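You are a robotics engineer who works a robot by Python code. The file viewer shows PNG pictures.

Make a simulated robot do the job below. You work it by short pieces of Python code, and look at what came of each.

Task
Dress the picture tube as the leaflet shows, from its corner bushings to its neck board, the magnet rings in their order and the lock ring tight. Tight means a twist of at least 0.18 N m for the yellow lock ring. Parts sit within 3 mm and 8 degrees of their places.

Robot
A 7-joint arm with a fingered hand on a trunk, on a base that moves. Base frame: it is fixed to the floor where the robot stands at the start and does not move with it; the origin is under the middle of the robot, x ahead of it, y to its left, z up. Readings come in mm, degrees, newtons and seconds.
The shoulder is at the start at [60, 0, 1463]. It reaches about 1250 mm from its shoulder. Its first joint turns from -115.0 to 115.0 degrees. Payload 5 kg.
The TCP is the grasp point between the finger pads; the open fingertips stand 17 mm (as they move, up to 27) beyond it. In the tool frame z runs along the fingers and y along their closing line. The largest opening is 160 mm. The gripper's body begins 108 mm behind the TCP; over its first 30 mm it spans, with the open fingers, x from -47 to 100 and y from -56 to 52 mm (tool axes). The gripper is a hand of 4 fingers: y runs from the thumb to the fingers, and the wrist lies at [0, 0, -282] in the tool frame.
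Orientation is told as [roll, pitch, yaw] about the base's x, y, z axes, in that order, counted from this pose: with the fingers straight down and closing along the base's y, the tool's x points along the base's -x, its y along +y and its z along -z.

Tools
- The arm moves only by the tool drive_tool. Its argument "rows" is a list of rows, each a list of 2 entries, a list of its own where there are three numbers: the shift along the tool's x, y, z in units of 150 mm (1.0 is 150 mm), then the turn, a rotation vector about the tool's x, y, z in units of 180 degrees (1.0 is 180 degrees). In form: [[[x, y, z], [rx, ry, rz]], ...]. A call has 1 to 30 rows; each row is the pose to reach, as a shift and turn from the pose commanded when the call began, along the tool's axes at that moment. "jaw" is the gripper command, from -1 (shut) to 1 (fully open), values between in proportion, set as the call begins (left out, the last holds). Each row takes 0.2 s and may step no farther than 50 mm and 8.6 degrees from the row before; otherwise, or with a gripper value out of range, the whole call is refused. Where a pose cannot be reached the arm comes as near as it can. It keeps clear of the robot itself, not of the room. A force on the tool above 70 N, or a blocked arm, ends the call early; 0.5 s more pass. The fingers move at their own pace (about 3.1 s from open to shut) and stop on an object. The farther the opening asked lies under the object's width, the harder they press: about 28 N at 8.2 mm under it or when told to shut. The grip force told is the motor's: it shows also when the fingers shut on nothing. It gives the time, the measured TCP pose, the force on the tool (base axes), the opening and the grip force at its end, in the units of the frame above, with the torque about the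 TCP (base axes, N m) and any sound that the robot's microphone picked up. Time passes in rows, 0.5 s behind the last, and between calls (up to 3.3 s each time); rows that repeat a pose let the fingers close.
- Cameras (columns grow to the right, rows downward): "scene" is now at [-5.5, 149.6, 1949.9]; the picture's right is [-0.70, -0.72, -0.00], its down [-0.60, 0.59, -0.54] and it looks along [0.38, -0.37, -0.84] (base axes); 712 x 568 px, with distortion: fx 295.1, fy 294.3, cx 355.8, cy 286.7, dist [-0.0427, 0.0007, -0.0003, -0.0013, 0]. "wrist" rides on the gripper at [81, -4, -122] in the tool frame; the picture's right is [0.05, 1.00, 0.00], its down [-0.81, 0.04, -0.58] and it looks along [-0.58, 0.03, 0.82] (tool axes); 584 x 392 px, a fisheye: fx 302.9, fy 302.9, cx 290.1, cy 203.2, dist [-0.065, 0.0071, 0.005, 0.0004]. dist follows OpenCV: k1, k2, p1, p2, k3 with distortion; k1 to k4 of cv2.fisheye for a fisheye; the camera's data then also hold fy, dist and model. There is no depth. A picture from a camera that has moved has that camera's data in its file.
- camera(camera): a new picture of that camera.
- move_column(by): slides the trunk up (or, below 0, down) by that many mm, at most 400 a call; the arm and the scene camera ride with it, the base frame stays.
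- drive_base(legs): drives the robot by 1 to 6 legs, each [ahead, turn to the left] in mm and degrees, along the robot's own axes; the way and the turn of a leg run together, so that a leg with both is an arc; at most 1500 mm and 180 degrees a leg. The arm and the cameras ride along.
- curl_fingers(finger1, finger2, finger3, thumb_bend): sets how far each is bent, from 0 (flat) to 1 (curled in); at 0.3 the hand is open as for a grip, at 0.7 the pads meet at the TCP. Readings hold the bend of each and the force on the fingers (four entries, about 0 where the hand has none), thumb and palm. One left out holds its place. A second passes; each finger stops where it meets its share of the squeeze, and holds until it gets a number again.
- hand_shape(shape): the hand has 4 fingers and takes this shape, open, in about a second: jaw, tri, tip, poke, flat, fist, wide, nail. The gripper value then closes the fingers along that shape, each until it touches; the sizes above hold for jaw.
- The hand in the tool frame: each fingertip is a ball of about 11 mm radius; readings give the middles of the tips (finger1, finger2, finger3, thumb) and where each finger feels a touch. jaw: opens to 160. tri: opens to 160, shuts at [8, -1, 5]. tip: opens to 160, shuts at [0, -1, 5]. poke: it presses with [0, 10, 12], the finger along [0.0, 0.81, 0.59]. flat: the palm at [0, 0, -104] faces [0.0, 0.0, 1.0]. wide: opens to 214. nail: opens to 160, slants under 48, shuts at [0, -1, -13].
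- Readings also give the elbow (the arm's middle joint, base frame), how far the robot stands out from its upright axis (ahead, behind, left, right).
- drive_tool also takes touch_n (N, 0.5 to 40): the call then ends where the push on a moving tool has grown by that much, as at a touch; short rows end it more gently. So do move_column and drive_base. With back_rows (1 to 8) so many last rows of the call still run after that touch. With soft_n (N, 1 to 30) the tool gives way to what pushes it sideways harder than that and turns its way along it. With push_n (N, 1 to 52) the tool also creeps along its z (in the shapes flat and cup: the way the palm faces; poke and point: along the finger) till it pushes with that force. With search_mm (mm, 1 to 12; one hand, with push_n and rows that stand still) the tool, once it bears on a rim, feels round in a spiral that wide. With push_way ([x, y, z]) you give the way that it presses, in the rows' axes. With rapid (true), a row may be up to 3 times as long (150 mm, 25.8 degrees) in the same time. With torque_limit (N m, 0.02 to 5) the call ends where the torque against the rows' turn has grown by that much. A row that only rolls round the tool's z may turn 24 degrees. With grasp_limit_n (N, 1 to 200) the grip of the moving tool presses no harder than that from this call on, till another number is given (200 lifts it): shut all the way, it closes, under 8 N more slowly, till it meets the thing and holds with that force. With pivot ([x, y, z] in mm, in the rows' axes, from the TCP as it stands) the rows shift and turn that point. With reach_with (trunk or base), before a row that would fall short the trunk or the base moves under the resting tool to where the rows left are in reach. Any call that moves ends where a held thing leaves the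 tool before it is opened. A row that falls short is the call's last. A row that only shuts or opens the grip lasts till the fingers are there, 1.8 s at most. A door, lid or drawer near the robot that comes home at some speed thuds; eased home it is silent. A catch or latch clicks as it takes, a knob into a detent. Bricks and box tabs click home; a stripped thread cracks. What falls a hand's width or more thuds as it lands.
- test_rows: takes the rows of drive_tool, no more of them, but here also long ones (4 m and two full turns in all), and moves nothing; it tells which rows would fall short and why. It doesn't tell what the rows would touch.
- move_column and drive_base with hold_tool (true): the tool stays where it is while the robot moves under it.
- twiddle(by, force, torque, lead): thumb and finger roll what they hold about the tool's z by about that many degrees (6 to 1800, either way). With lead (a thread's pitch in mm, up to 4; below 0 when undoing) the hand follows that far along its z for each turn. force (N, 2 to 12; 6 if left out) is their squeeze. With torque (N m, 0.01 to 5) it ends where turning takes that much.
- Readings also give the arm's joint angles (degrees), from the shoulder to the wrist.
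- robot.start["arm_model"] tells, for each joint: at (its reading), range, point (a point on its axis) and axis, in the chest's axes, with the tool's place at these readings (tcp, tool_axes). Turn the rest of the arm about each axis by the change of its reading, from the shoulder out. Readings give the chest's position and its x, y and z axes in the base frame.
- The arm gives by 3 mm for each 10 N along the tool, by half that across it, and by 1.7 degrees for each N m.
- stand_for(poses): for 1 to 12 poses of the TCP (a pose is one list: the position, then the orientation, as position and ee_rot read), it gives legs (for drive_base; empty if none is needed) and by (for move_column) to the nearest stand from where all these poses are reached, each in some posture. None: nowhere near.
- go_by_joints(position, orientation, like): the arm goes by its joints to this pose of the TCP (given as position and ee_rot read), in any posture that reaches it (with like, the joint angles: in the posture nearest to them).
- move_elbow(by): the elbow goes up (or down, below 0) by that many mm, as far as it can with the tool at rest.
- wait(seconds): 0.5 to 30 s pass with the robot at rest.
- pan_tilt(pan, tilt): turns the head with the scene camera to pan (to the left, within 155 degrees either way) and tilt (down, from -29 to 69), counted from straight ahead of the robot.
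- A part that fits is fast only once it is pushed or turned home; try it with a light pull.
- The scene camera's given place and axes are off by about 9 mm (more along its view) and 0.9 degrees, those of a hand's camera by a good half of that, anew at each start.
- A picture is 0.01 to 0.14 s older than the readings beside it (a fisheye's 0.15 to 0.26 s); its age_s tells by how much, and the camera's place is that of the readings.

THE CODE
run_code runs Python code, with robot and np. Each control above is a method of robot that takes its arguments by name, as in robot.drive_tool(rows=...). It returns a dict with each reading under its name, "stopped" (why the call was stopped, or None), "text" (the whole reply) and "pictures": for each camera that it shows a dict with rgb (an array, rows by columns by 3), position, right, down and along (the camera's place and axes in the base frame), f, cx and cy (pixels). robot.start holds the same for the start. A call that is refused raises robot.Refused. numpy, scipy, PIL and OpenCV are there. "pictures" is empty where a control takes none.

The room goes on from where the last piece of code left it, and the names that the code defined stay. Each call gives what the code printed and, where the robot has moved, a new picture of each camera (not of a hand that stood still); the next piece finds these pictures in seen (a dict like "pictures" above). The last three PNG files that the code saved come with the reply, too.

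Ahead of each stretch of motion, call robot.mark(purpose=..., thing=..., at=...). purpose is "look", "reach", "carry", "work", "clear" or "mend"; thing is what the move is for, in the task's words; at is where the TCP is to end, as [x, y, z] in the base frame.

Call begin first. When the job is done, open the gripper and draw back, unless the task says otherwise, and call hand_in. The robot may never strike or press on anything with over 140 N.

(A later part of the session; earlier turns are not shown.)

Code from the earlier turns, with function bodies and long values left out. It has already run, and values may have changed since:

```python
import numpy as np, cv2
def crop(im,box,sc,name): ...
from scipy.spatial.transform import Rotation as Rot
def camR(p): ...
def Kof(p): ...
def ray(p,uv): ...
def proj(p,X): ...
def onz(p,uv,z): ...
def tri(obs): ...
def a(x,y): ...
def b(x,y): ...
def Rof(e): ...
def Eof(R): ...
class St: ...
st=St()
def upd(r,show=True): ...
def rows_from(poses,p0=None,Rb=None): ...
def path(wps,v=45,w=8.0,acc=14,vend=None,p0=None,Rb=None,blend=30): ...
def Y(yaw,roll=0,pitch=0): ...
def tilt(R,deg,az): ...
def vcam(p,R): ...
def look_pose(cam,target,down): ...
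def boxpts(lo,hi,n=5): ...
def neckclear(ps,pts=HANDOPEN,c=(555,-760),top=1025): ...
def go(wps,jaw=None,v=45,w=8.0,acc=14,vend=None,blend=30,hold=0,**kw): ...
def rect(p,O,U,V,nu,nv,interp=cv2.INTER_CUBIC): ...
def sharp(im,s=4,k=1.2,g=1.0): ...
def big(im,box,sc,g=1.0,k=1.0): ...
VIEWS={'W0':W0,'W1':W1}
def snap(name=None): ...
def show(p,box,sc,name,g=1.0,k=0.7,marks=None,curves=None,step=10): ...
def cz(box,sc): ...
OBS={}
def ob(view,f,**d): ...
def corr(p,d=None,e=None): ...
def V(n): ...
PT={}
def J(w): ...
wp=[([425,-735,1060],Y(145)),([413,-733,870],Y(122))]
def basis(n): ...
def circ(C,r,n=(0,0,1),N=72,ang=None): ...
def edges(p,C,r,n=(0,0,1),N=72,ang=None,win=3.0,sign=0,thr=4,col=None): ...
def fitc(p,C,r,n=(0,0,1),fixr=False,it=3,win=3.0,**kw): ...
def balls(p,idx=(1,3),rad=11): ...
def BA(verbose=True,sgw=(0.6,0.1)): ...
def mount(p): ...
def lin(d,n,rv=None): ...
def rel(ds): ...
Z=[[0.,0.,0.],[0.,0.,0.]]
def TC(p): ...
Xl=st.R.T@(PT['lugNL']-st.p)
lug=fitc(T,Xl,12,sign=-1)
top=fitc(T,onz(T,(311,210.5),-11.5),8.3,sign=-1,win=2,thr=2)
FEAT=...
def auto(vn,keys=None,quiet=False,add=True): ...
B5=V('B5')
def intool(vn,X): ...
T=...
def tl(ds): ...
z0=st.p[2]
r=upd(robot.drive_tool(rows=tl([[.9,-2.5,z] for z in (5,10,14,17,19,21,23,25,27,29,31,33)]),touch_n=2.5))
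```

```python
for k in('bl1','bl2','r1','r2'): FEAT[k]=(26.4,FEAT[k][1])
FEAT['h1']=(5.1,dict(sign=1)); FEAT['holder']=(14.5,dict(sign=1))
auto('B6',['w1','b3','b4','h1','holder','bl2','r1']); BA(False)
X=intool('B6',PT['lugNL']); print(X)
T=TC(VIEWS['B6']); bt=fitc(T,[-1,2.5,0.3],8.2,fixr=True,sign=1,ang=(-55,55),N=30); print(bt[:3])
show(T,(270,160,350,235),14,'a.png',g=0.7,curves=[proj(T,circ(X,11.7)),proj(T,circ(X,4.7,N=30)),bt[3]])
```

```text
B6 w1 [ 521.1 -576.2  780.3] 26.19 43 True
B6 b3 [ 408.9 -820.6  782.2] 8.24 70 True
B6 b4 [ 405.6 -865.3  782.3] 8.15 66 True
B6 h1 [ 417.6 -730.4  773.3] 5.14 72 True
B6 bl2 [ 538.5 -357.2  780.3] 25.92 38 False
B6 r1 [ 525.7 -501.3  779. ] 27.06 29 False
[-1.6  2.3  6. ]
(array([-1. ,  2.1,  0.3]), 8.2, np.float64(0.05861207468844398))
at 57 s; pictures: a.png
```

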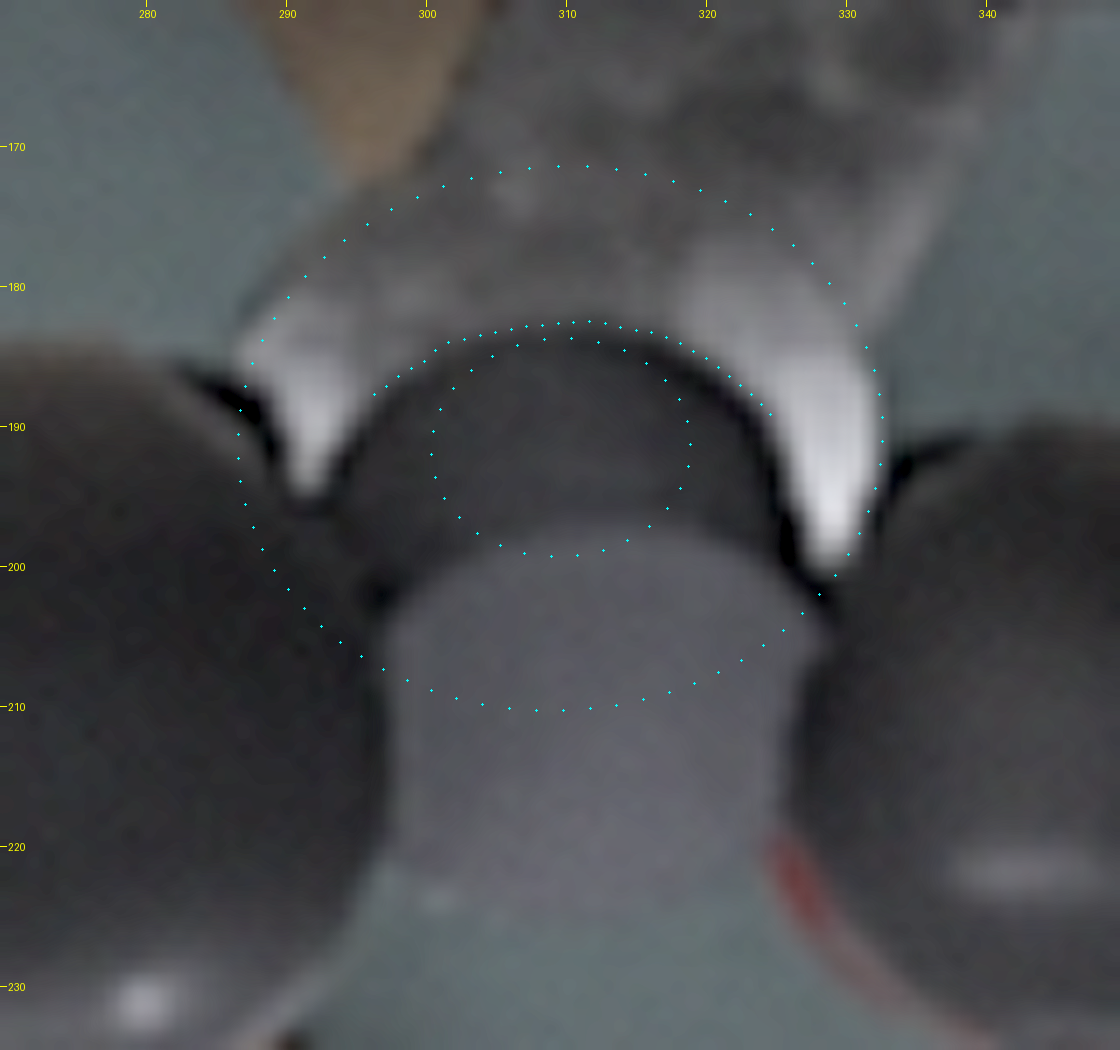

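```python
z0=st.p[2]
r=upd(robot.drive_tool(rows=[Z]*2,push_n=4,search_mm=2,grasp_limit_n=12)); print(z0-st.p[2]); print(r['text']); snap('B7')
auto('B7',['w1','b3','b4','h1','holder','bl2','r1'],quiet=True); BA(False)
X=intool('B7',PT['lugNL']); print(X); T=TC(VIEWS['B7'])
show(T,(270,160,350,235),12,'a.png',g=0.7,curves=[proj(T,circ(X,11.7))])
```

```text
t 74.0 p [493.1, -652.4, 822.6] e [0.1, -0.2, 144.8] F [-0.5, -0.2, 3.6] T [-0.02, 0.03, -0.01] w 10.8 g 12.0 stop None
-6.7000000000000455
time_s: 74.0
position: [493.1, -652.4, 822.6]
ee_rot: [0.1, -0.2, 144.8]
ft_force: [-0.5, -0.2, 3.6]
mean force: [-0.03, 0.02, 1.83]
torque: [-0.02, 0.03, -0.01]
grip_width: 10.8
grip_force: 12.0
shape: nail
bend: [0.27, 0.72, 0.27, 0.86]
finger forces: [0.1, 9.8, 0.0, 0.0, 8.8, 0.1]
fingertips: [[29.6, 94.1, 4.3], [-0.4, 17.6, -12.6], [-30.0, 94.4, 4.7], [0.5, -14.5, -15.0]]
touch: [-, [-0.9, 10.8, -3.3], -, [-0.2, -5.3, -2.4]]
joint angles: [19.7, 45.2, 18.9, 125.1, -49.8, 17.6, 137.6]
elbow: [325.5, -655.7, 1538.7]
joints allow a turn about the tool's z of: [140.0, -330.0]
the tool went since the first touch: [-1.4, 1.3, 6.4]
trunk travel left (down, up): [-568.0, 422.0]
robot x, y, heading: [18.7, -341.5, -30.0]
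stands out: [675.0, 310.0, 350.0, 350.0]
chest position: [14.8, -344.0, 1212.8]
chest axes: [[0.8666, -0.4989, 0.0], [0.4989, 0.8666, 0.0], [0.0, 0.0, 1.0]]
head pan, tilt: [-44.3, 57.6]
[ 0.4  2.4 12.3]
at 74 s; pictures: scene, wrist, a.png
```

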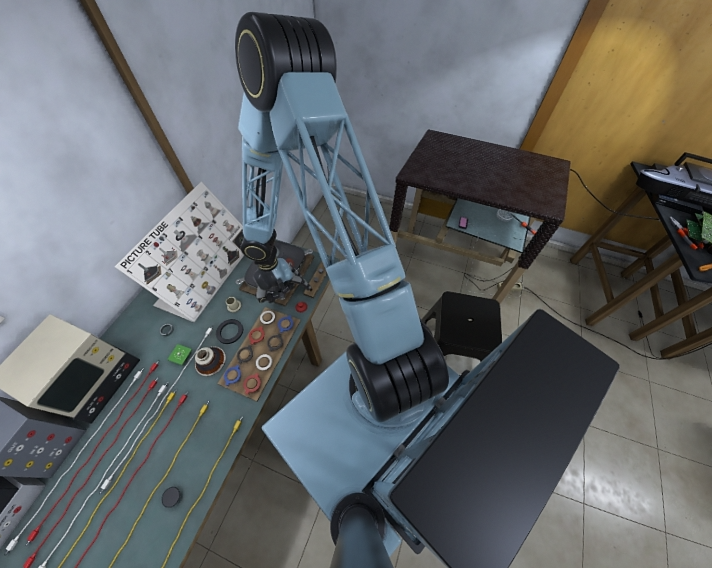

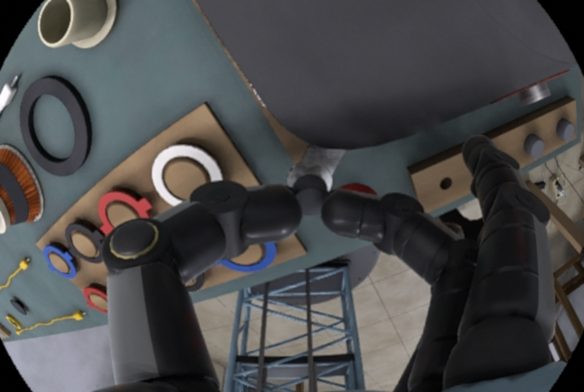

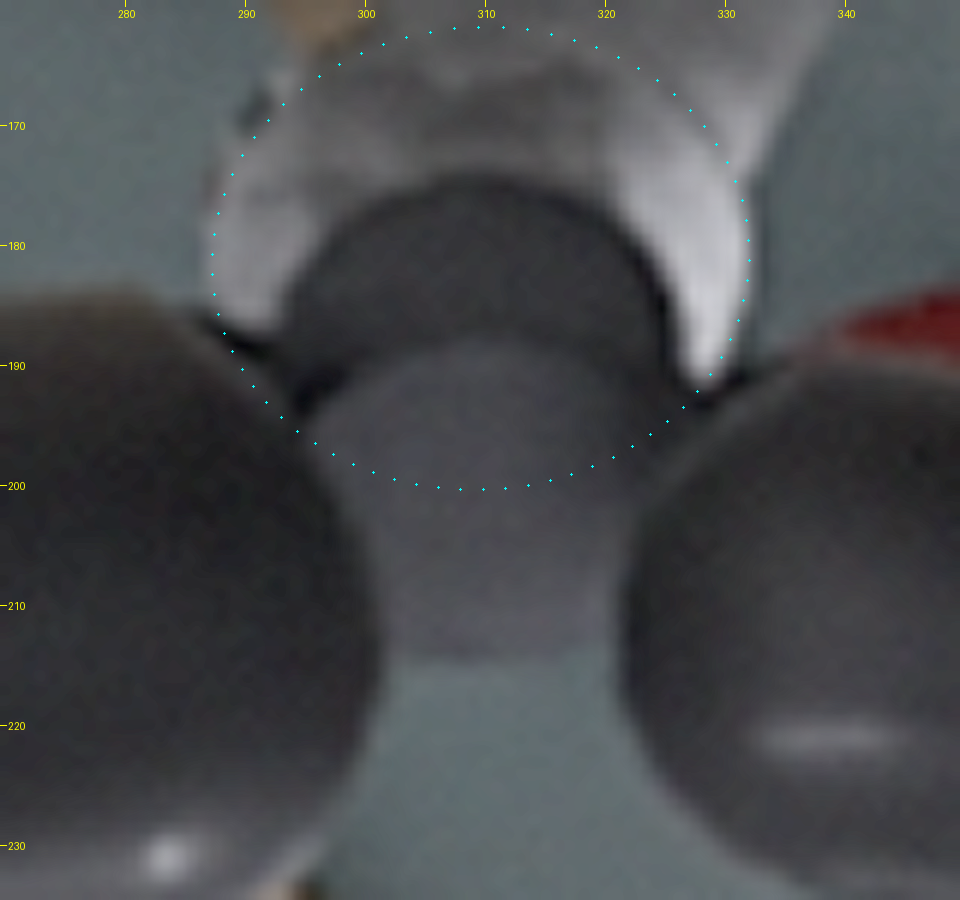

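```python
def bush(vn,zt):
    T=TC(VIEWS[vn]); 
    bt=fitc(T,[-0.5,2.5,zt+12],8.2,fixr=True,sign=1,ang=(-60,60),N=30); return bt[0]
print(bush('B7',-4.5),onz(T,(309.5,201.3),-4.5))
z0=st.p[2]
r=upd(robot.drive_tool(rows=tl([[1.0,0,z] for z in (0,1,2,3,4,5,6,7,8)]),touch_n=9)); print(z0-st.p[2]); print(r['fingertips'],r['finger forces'],r.get('touch'),[l for l in r['text'].split('\n') if 'sound' in l]); snap('B8')
auto('B8',['w1','b3','b4','h1','holder','bl2','r1'],quiet=True); BA(False)
X=intool('B8',PT['lugNL']); print(X,bush('B8',-4.5)); T=TC(VIEWS['B8'])
show(T,(270,160,350,235),12,'a.png',g=0.7,curves=[proj(T,circ(X,11.7))])
```

```text
[-0.2  2.3  7.5] [-0.4  1.7 -4.5]
t 76.2 p [491.8, -652.4, 815.0] e [0.1, -0.2, 144.9] F [-0.8, -1.6, 5.6] T [-0.01, 0.03, 0.01] w 11.5 g 11.4 stop None
7.600000000000023
[[29.6, 94.1, 4.3], [-0.3, 17.2, -13.2], [-30.0, 94.4, 4.7], [0.5, -14.5, -15.0]] [0.0, 12.6, 0.0, 0.1, 9.6, 0.0] [None, [-0.6, 10.5, -3.8], None, [-0.5, -7.1, -4.2]] []
[-0.6  1.8  6.2] [-1.6  2.3  7.5]
at 76 s; pictures: scene, wrist, a.png
```

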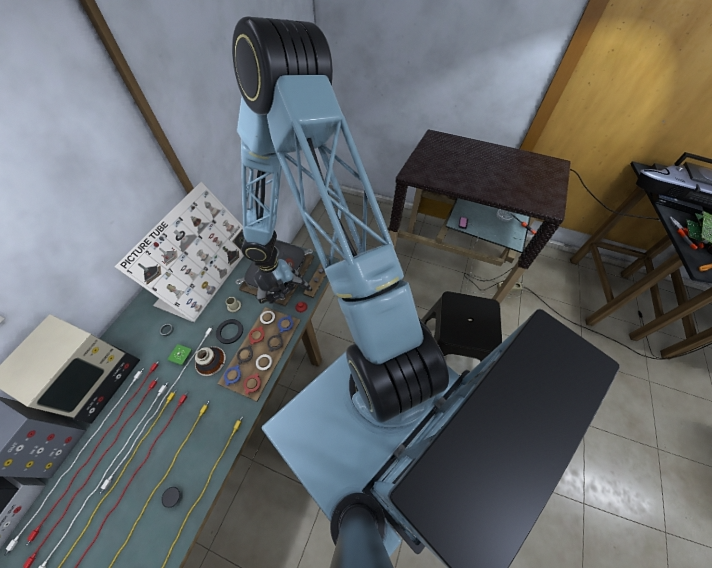

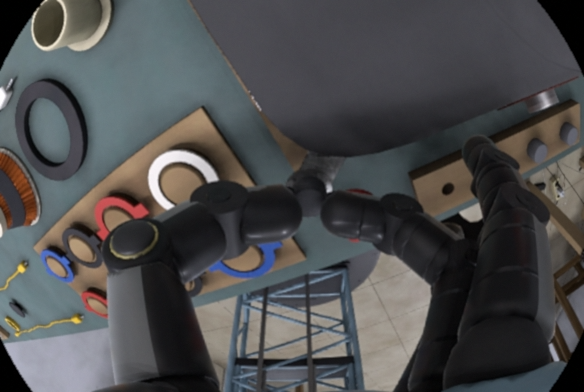

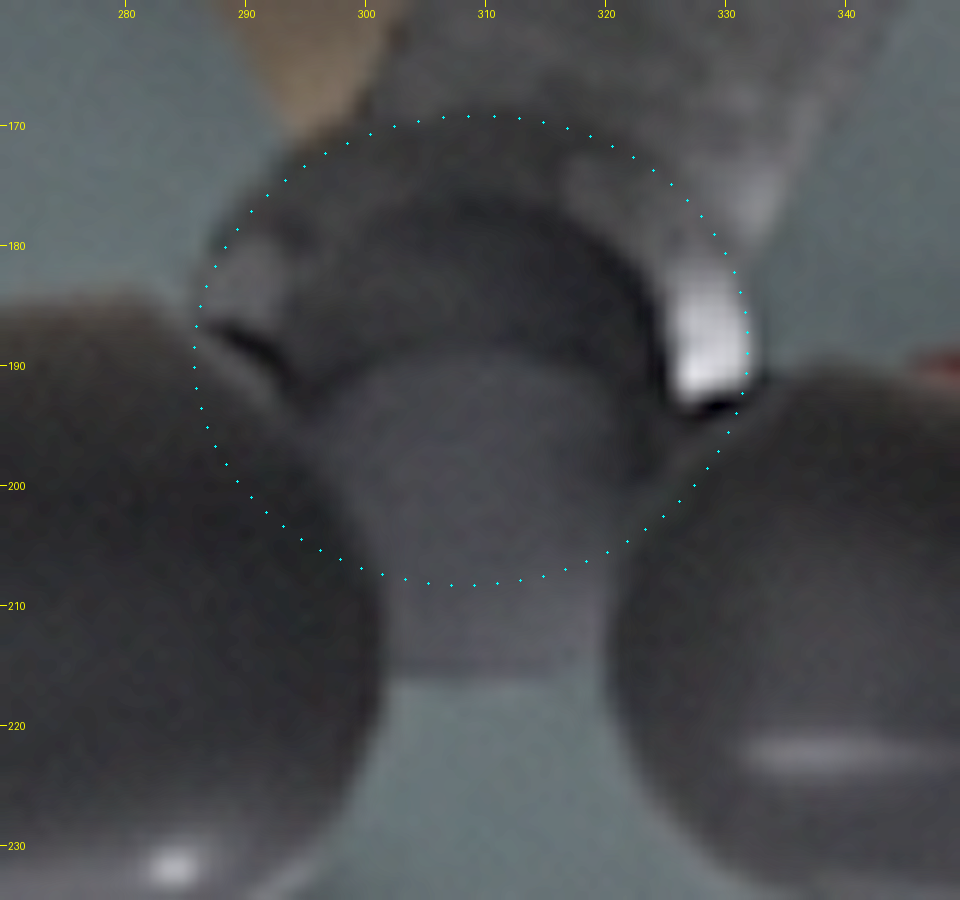

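```python
robot.mark(purpose='work',thing='corner bushing',at=[492,-653,813])
z0=st.p[2]
r=upd(robot.drive_tool(rows=tl([[0,0,z] for z in (1,2,3,4,4,4)]),touch_n=7)); print(z0-st.p[2]); print(r['fingertips'],r['finger forces'],r.get('touch'),[l for l in r['text'].split('\n') if 'sound' in l]); snap('B9')
auto('B9',['w1','b3','b4','h1','holder','bl2','r1'],quiet=True); BA(False)
X=intool('B9',PT['lugNL']); print(X); T=TC(VIEWS['B9'])
show(T,(270,160,350,235),12,'a.png',g=0.6,curves=[proj(T,circ(X,11.7)),proj(T,circ(X,8.2,N=24)),proj(T,circ(X-[0,0,12],8.2,N=24))])
```

```text
t 77.6 p [491.6, -652.5, 814.5] e [0.1, -0.3, 144.8] F [-1.5, -1.2, 2.2] T [-0.02, 0.02, 0.02] w 11.5 g 11.9 stop stopped in row 5: the force on the tool changed by as much as was asked; the commanded pose now lies on the row's line, as far along as the tool got
0.5
[[29.6, 94.1, 4.3], [-0.3, 17.2, -13.2], [-30.0, 94.4, 4.7], [0.5, -14.5, -15.0]] [0.0, 10.0, 0.0, 0.0, 7.7, 0.0] [None, [0.5, 11.5, -3.4], None, [0.7, -7.4, -3.9]] []
[-0.7  2.   4.8]
at 78 s; pictures: scene, wrist, a.png
```

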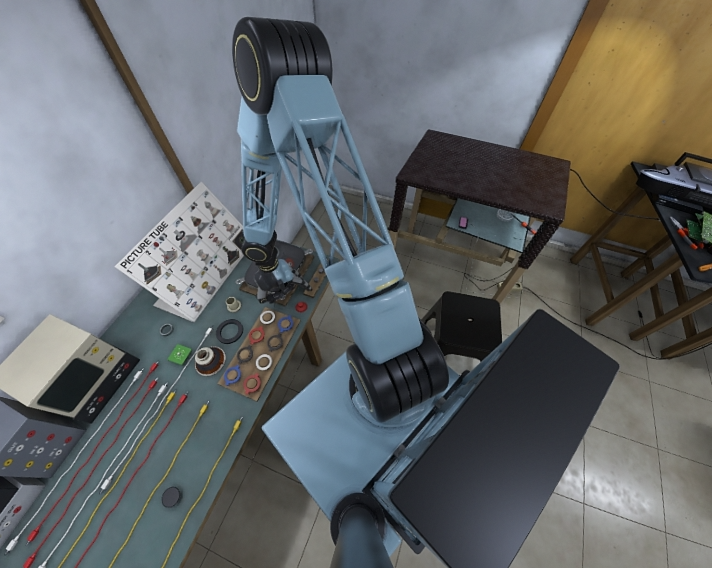

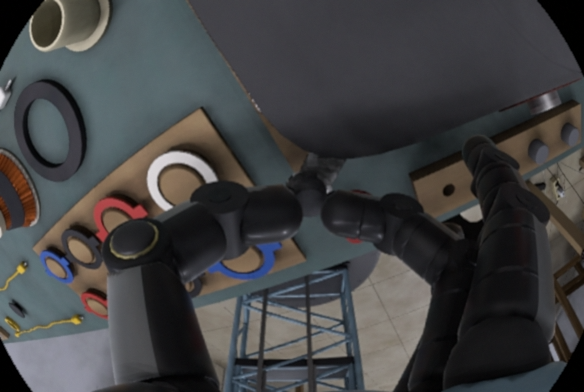

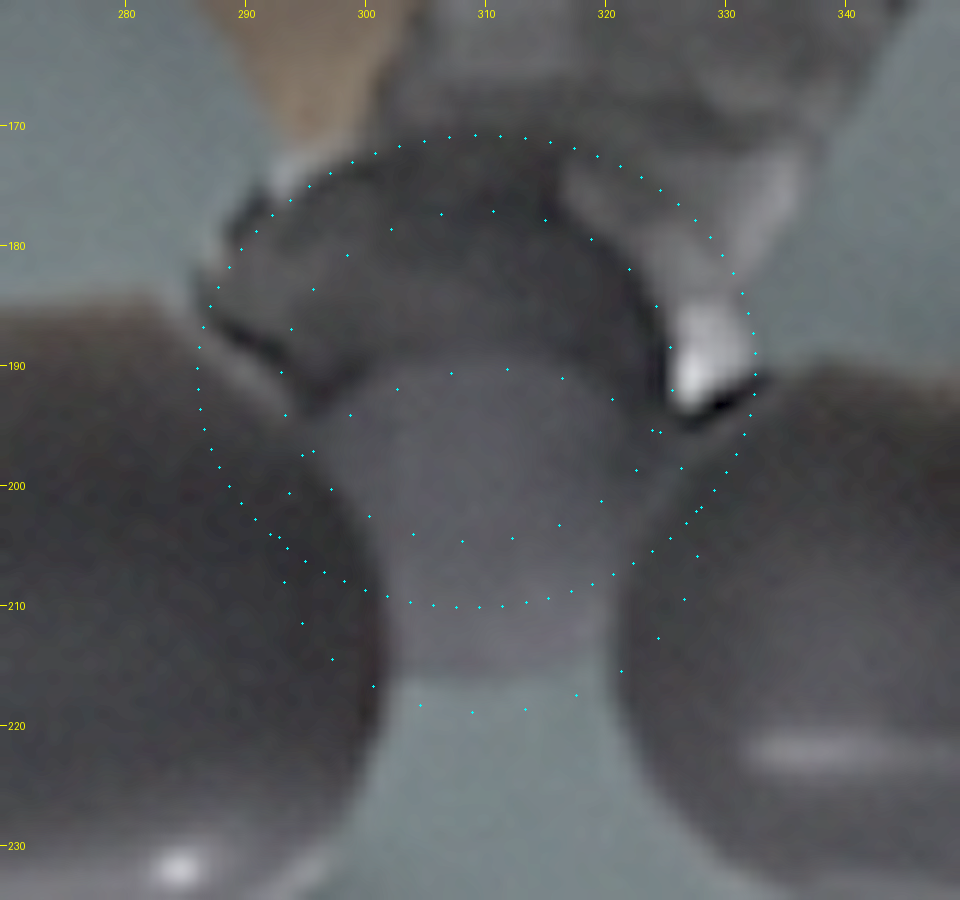

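```python
PT['lugFR']=PT['lugFL']+PT['lugNR']-PT['lugNL']
print({k:PT[k] for k in PT if k.startswith('lug')})
TCEN=(PT['lugFL']+PT['lugNR'])[:2]/2; TYAW=np.degrees(np.arctan2(*(PT['lugFL']-PT['lugNL'])[[1,0]])); print(TCEN,TYAW)
# rough solid of the tube, as a cloud, for clearance checks
def tubecloud():
    t=np.linspace(0,2*np.pi,60,endpoint=False); o=[]
    c,s_=np.cos(t),np.sin(t); rr=1/((abs(c)/84)**4+(abs(s_)/108)**4)**.25
    for z in np.arange(770,820,8): o.append(np.c_[rr*c,rr*s_,np.full(60,z)])
    for f in np.linspace(0,1,12): q=rr*(1-f)+50*f; o.append(np.c_[q*c,q*s_,np.full(60,820+58*f)])
    for q,z in [(42,878),(33,878),(28,890),(22,902)]+[(15,z) for z in range(912,1016,6)]+[(8,1022),(0,1022)]: o.append(np.c_[q*c,q*s_,np.full(60,z)])
    X=np.vstack(o)@Rot.from_euler('z',TYAW,degrees=True).as_matrix().T; X[:,:2]+=TCEN; return X
from scipy.spatial import cKDTree
TUBE=tubecloud(); KD=cKDTree(TUBE)
def seg(a,b,r,n=6): return np.c_[np.linspace(a,b,n),np.full(n,r)]
def handsph(w=20):
    return np.vstack([seg([0,w/2+11,-12],[0,w/2+45,-45],12),seg([0,w/2+45,-45],[0,45,-110],13),seg([0,-w/2-13,-14],[0,-w/2-45,-40],14),seg([0,-w/2-45,-40],[0,-45,-110],16),
      *[seg([x,y,z],[x,45,-110],12) for x in(-30,30) for y,z in((95,5),(123,-13))],seg([60,-4,-130],[85,-4,-128],22,3),seg([0,0,-150],[0,0,-280],55,4)])
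def clear(ps,w=20):
    H=handsph(w); best=(1e9,)
    for i,(p,R) in enumerate(ps):
        d=KD.query(p+H[:,:3]@R.T)[0]-H[:,3]; j=d.argmin()
        if d[j]<best[0]: best=(round(d[j],1),i,H[j].round().tolist())
    return best
def go2(wps,pre=0,jaw=None,minclear=8,hw=20,v=40,w=8.0,acc=12,vend=None,blend=30,hold=0,**kw):
    ps=path(wps,v=v,w=w,acc=acc,vend=vend,blend=blend); c=clear(ps,hw); print('rows',len(ps)+pre+hold,'clear',c)
    assert c[0]>=minclear
    rows=[Z]*pre+rows_from(ps+[ps[-1]]*hold); assert len(rows)<=30
    if jaw is not None: kw['jaw']=jaw
    r=upd(robot.drive_tool(rows=rows,**kw)); print('   j',r['joint angles'],'ff',r['finger forces'],[l for l in r['text'].split('\n') if 'sound' in l or 'short' in l]); return r
FEAT.pop('lugNL')
robot.mark(purpose='clear',thing='corner bushing',at=[492,-653,850])
r=go2([(st.p+[0,0,35],st.R)],pre=1,jaw=J(30),v=20,vend=20); snap('B10')
robot.mark(purpose='reach',thing='corner bushing',at=[412,-775,772])
r=go2([([415,-740,850],Y(126)),([412.5,-775,800],Y(120))],blend=40); snap('C0')
T=TC(VIEWS['B10']); show(T,(250,130,370,235),8,'a.png',g=0.7)
```

```text
{'lugNL': array([ 491.4, -653.7,  811.3]), 'lugFL': array([ 671.2, -667.9,  812.6]), 'lugNR': array([ 474. , -876.9,  810.5]), 'lugFR': array([ 653.8, -891.1,  811.8])}
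[ 572.6 -772.4] -4.513162877533817
rows 4 clear (np.float64(17.0), 0, [30.0, 95.0, 5.0, 12.0])
t 79.9 p [492.9, -651.9, 849.0] e [0.1, -0.2, 144.8] F [0.7, -0.2, -1.2] T [-0.04, 0.0, 0.0] w 29.8 g 0.1 stop None
   j [21.8, 42.4, 21.5, 125.8, -46.5, 20.0, 134.4] ff [0.0, 0.1, 0.1, 0.0, 0.0, 0.0] []
rows 8 clear (np.float64(18.9), 1, [85.0, -4.0, -128.0, 22.0])
t 82.0 p [412.8, -777.3, 801.1] e [-0.1, 0.1, 120.2] F [0.5, 0.5, -0.2] T [0.0, 0.0, 0.0] w 29.8 g 0.1 stop None
   j [31.8, 47.7, 14.3, 121.4, -42.2, 15.5, 138.9] ff [0.0, 0.0, 0.1, 0.0, 0.0, 0.1] []
at 82 s; pictures: scene, wrist, a.png
```

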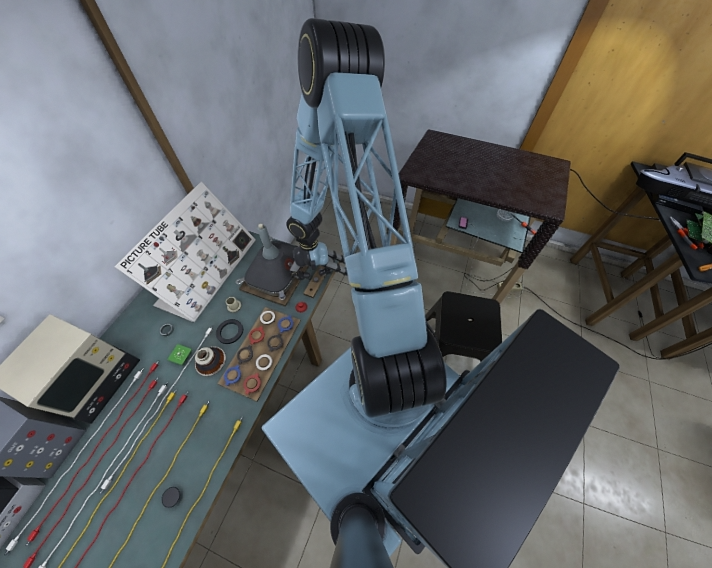

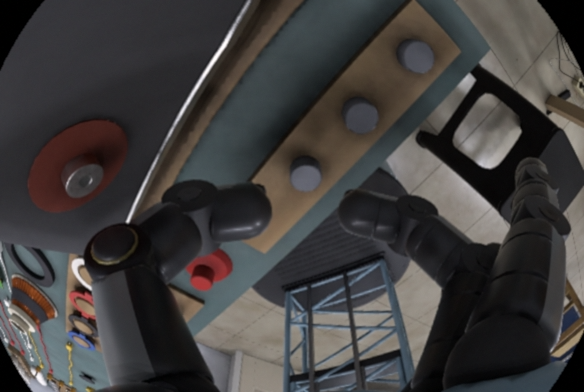

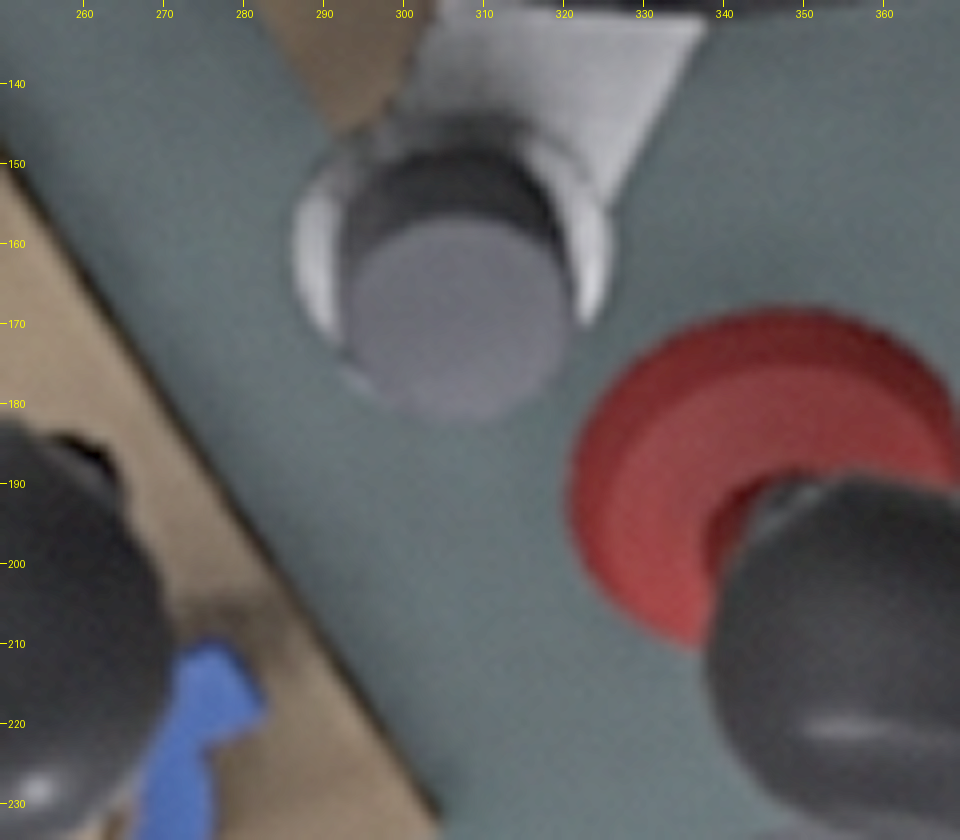

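```python
def meas(vn,k,r0,zt=None,**kw):
    "circle k in the tool frame, depth from the known height"
    p=VIEWS[vn]; T=TC(p); X=intool(vn,PT[k]) if zt is None else onz(T,proj(V(vn),PT[k]),zt)
    C,r_,e,E=fitc(T,X,r0,**kw); print(k,'tool',C,'r',round(r_,2),'res',round(e,2),len(E)); return C,E
def pick_bush(vn,k):
    C,E=meas(vn,k,8.2,col=[0,0,-1]); d=C-np.array([-0.5,1.8,-11.3])
    zs=[z for z in (d[2]-22,d[2]-15,d[2]-10,d[2]-6) if z>2]+[d[2]-3,d[2]-1.5,d[2]]
    r=upd(robot.drive_tool(rows=tl([[d[0],d[1],z] for z in zs]),touch_n=3))
    if r['stopped']: r=upd(robot.drive_tool(rows=tl([[0,0,-1.0]]*4),jaw=-1,grasp_limit_n=8))
    else: r=upd(robot.drive_tool(rows=[Z]*3,jaw=-1,grasp_limit_n=8))
    print(r['fingertips'],r['finger forces'],r.get('touch'))
    FEAT.pop(k,None); return r
auto('C0',['b2','b3','b4']); BA(False)
pick_bush('C0','b2'); snap('C1'); show(TC(VIEWS['C1']),(250,160,370,245),8,'a.png',g=0.7)
```

```text
C0 b2 [ 411.8 -775.2  782. ] 8.21 62 True
C0 b3 [ 408.1 -820.6  782.3] 8.34 49 True
C0 b4 [ 404.3 -865.4  781.8] 8.42 65 True
b2 tool [-2.2  0.7 20.3] r 8.18 res 0.08 72
t 84.5 p [413.4, -774.0, 770.7] e [-0.1, 0.1, 119.9] F [0.4, -0.4, 1.2] T [0.01, 0.0, -0.02] w 29.9 g 0.0 stop stopped in row 7: the force on the tool changed by as much as was asked; the commanded pose now lies on the row's line, as far along as the tool got
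t 85.7 p [412.7, -772.7, 771.7] e [-0.2, 0.1, 119.9] F [0.2, -0.2, 0.9] T [0.01, -0.01, -0.02] w 15.1 g 7.3 stop None
[[29.5, 124.4, -14.2], [0.2, 18.4, -11.6], [-30.1, 124.8, -14.7], [-0.2, -20.0, -14.2]] [0.0, 1.6, 0.0, 0.0, 0.8, 0.0] [None, [0.9, 9.2, -11.0], None, [1.5, -9.2, -10.3]]
at 86 s; pictures: scene, wrist, a.png
```

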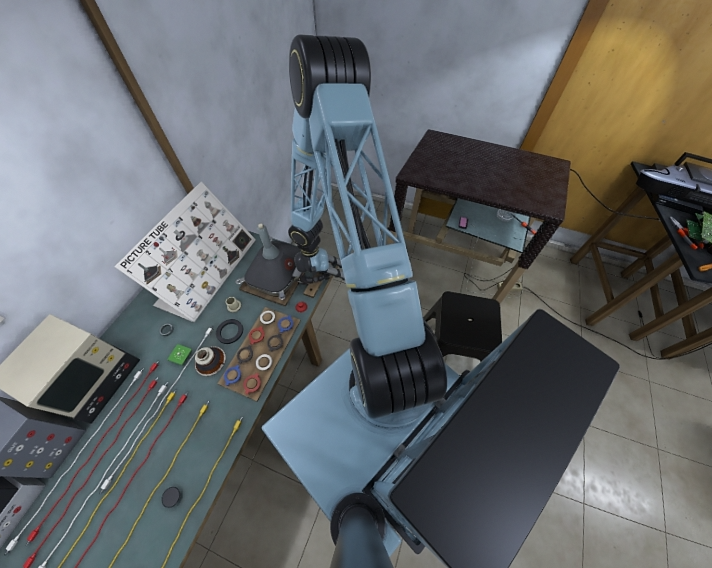

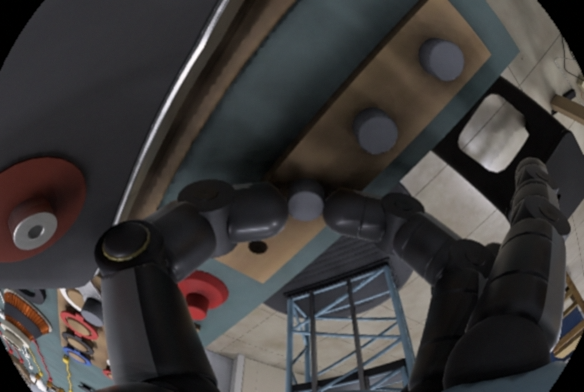

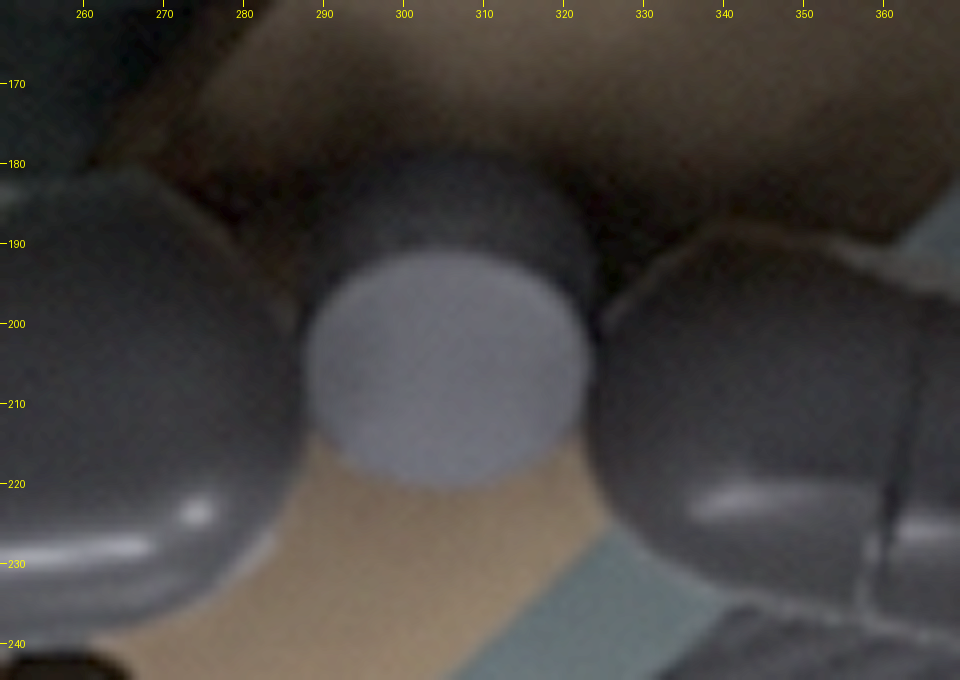

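```python
robot.mark(purpose='carry',thing='corner bushing',at=[671,-668,813])
r=upd(robot.drive_tool(rows=[Z]+rel([[0,0,z] for z in (4,10,18)]))); print(r['finger forces'],r.get('touch'))
assert r['grip_width']>12 and r['finger forces'][1]>3
wp=[(st.p+[0,10,70],Y(122)),([455,-645,885],Y(142)),([580,-600,890],Y(175)),([668,-655,875],Y(198)),([671,-668,842],Y(200))]
r=go2(wp,blend=40,v=35,minclear=12); snap('C2')
```

```text
t 87.0 p [412.4, -772.9, 788.9] e [-0.2, 0.1, 119.9] F [0.5, 0.2, -0.2] T [-0.03, 0.03, 0.0] w 9.7 g 8.0 stop None
[0.0, 6.2, 0.0, 0.0, 6.8, 0.0] [None, [3.4, 7.6, -3.5], None, [1.8, -11.1, -3.6]]
Traceback (most recent call last):
  File "code34", line 4, in <module>
    assert r['grip_width']>12 and r['finger forces'][1]>3
           ^^^^^^^^^^^^^^^^^^^^^^^^^^^^^^^^^^^^^^^^^^^^^^
AssertionError
at 87 s; pictures: scene, wrist
```

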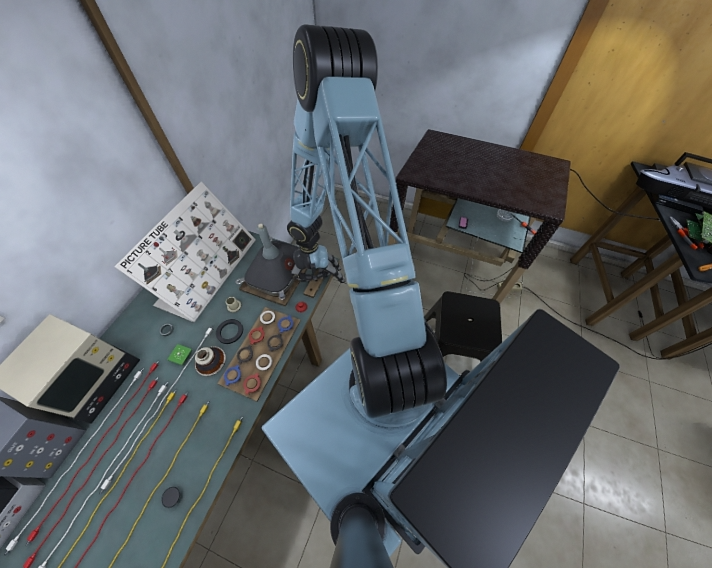

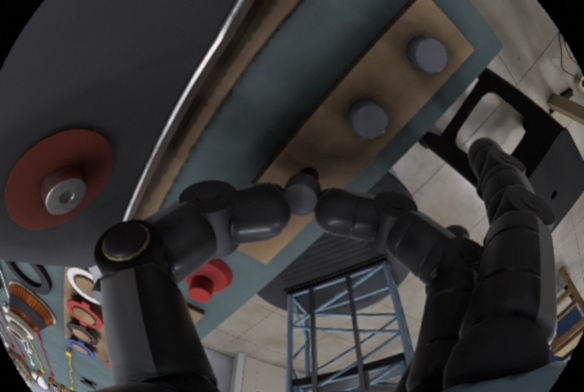

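```python
print(st.r['fingertips']); snap('C2'); T=TC(VIEWS['C2']); show(T,(260,150,350,235),12,'a.png',g=0.55)
```

```text
[[29.6, 96.2, 3.9], [0.1, 14.8, -12.4], [-30.1, 97.0, 3.2], [-1.0, -19.3, -14.1]]
at 87 s; pictures: a.png
```

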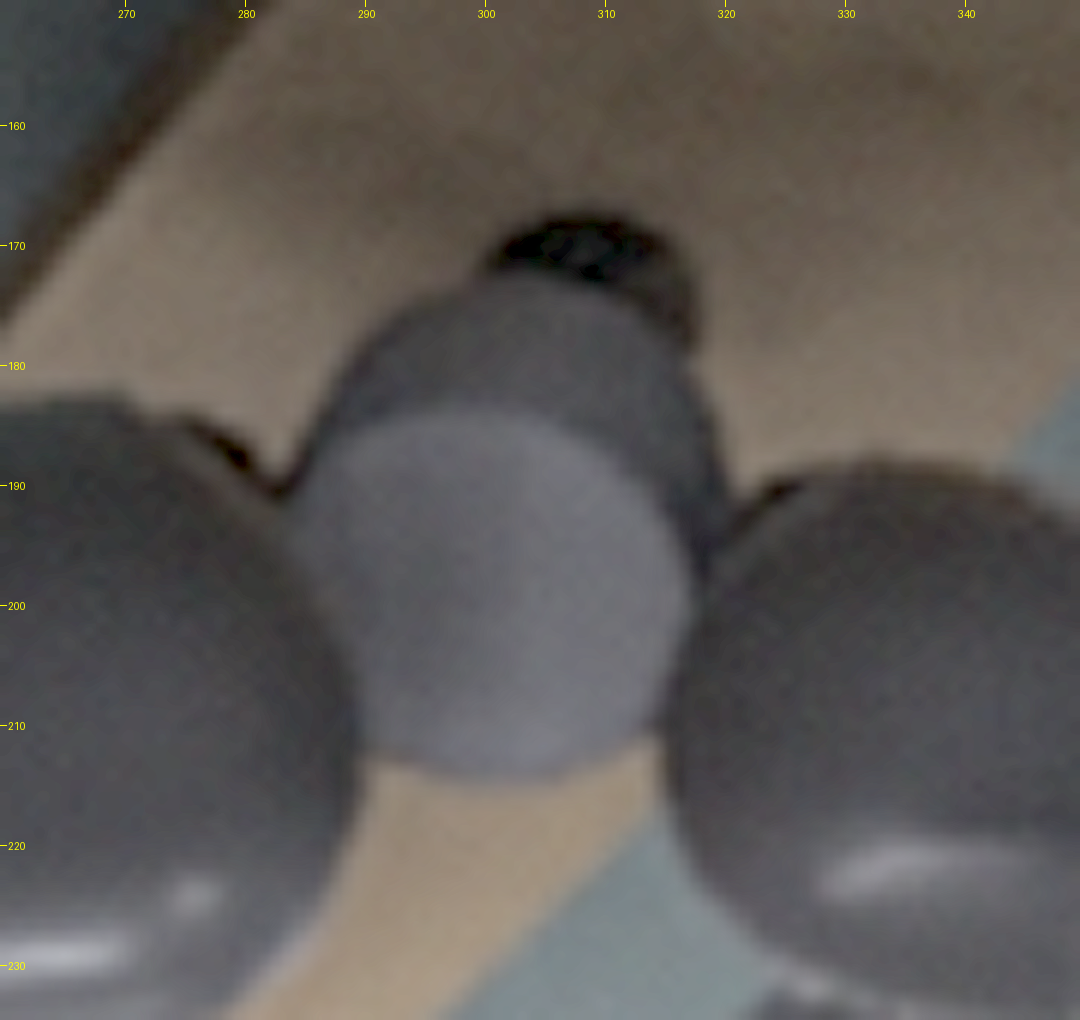

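```python
auto('C2',['b3','b4']); BA(False)
zr=intool('C2',PT['h1'])[2]; print('rack z',zr, 'hole by map',intool('C2',PT['b2']-[0,0,11]))
h=fitc(T,onz(T,(308,175.5),zr+1),5.1,fixr=True,sign=1,ang=(-50,90),N=30,win=2); print('hole',h[:3])
tp_=onz(T,(300,199),-5); bt=fitc(T,onz(T,(303,187),6.5),8.2,fixr=True,sign=1,ang=(-80,80),N=40,win=2.5); print(tp_,bt[:3])
ax=(bt[0]-tp_)/np.linalg.norm(bt[0]-tp_); print(ax.round(2).tolist(),'tip',tp_+17*ax)
show(T,(260,150,350,235),10,'a.png',g=0.55,curves=[h[3],bt[3],proj(T,circ(tp_,8.2,ax,30)),proj(T,circ(tp_+17*ax,4.2,ax,20))])
```

```text
C2 b3 [ 407.2 -819.1  781.8] 8.55 55 True
C2 b4 [ 403.5 -864.4  781.5] 8.45 68 True
rack z 17.40885937513535 hole by map [ 0.4  2.2 18.6]
hole (array([ 0.8,  2. , 18.4]), 5.1, np.float64(0.0483001293684282))
[ 1.  -2.9 -5. ] (array([ 0.9, -1.4,  6.5]), 8.2, np.float64(0.08589687481072517))
[-0.01, 0.13, 0.99] tip [ 0.9 -0.7 11.9]
at 87 s; pictures: a.png
```

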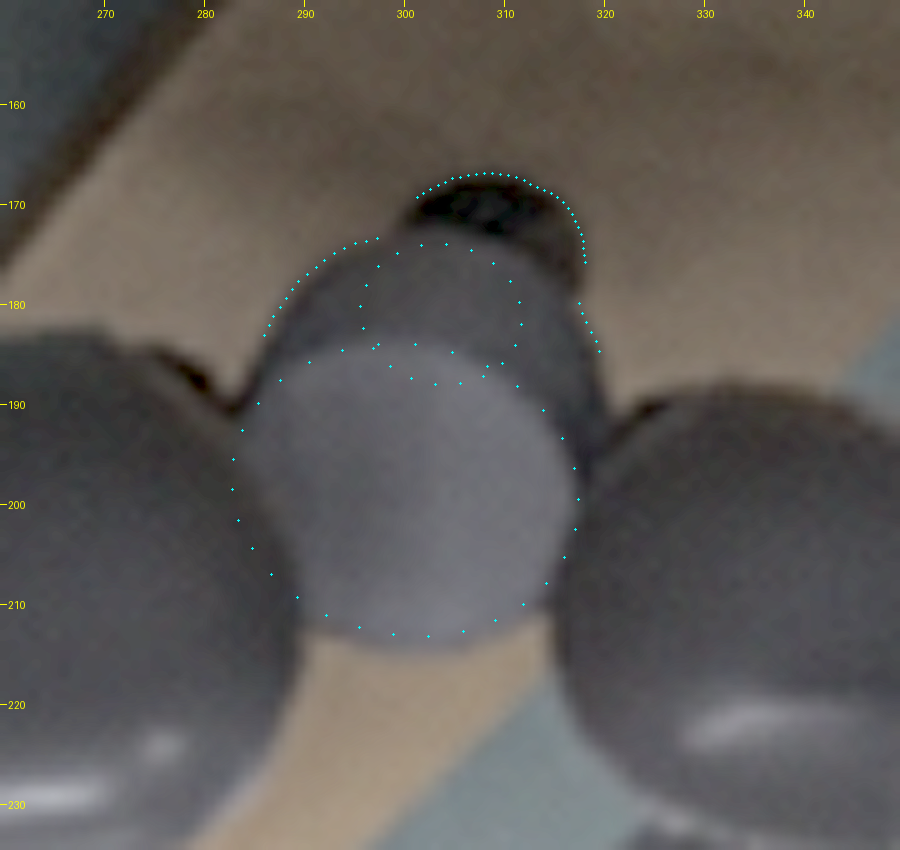

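```python
robot.mark(purpose='mend',thing='corner bushing',at=[412,-775,772])
z0=st.p[2]
r=upd(robot.drive_tool(rows=tl([[-0.1,2.4,z] for z in (1,4,6,8,10,11,12)]),touch_n=2.5)); print(z0-st.p[2]); snap('C3')
show(TC(VIEWS['C3']),(260,150,350,235),10,'a.png',g=0.55)
```

```text
t 88.7 p [410.5, -773.7, 776.9] e [-0.2, 0.0, 119.9] F [0.4, 0.2, -0.9] T [0.0, 0.0, -0.03] w 9.6 g 7.7 stop None
12.0
at 89 s; pictures: scene, wrist, a.png
```

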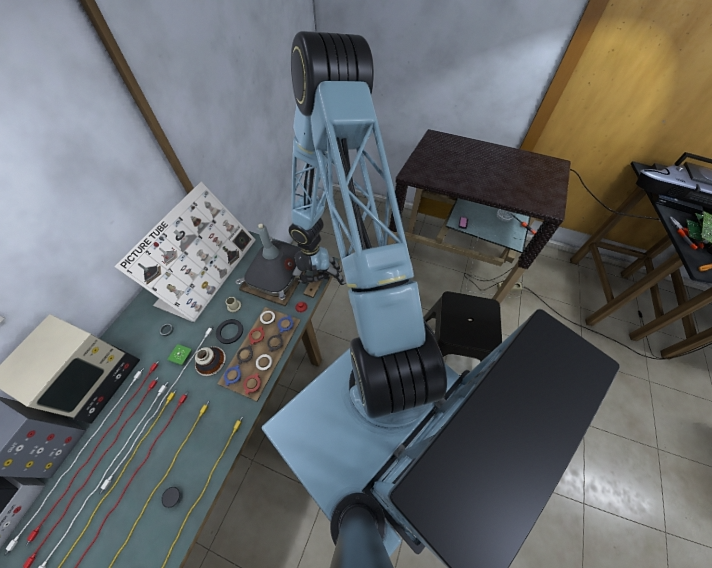

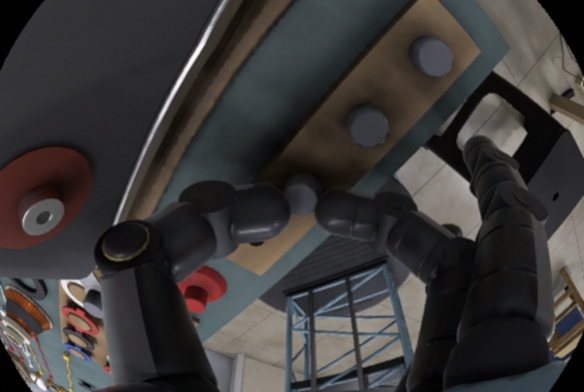

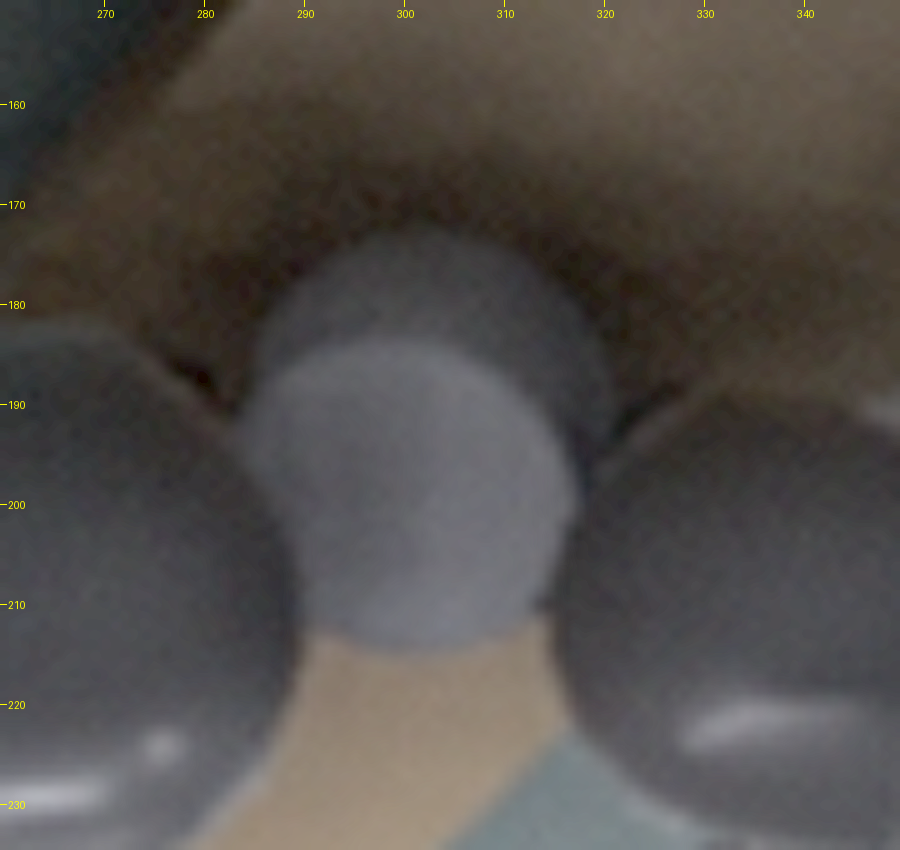

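```python
r=upd(robot.drive_tool(rows=[Z]*2,jaw=J(28))); print(r['fingertips']); snap('C4')
OBS.pop('b2'); auto('C4',['b3','b4']); BA(False)
zt=intool('C4',PT['b3'])[2]; T=TC(VIEWS['C4'])
C,r_,e,E=fitc(T,onz(T,(302,200),zt),8.2,col=[0,0,-1]); print(C,r_,e)
show(T,(260,150,350,235),10,'a.png',g=0.55,curves=[E])
```

```text
t 90.6 p [410.4, -773.6, 777.2] e [-0.2, 0.1, 119.9] F [0.4, -0.3, -0.3] T [0.02, 0.0, -0.01] w 27.8 g 0.0 stop None
[[30.1, 124.8, -14.9], [0.1, 24.1, -11.3], [-29.5, 125.6, -15.0], [0.0, -26.8, -13.7]]
C4 b3 [ 407.3 -820.3  781.8] 8.51 47 True
C4 b4 [ 403.8 -865.3  781.5] 8.42 59 True
[-0.1 -1.  -3.2] 8.225874292242652 0.09093357706936711
at 91 s; pictures: scene, wrist, a.png
```

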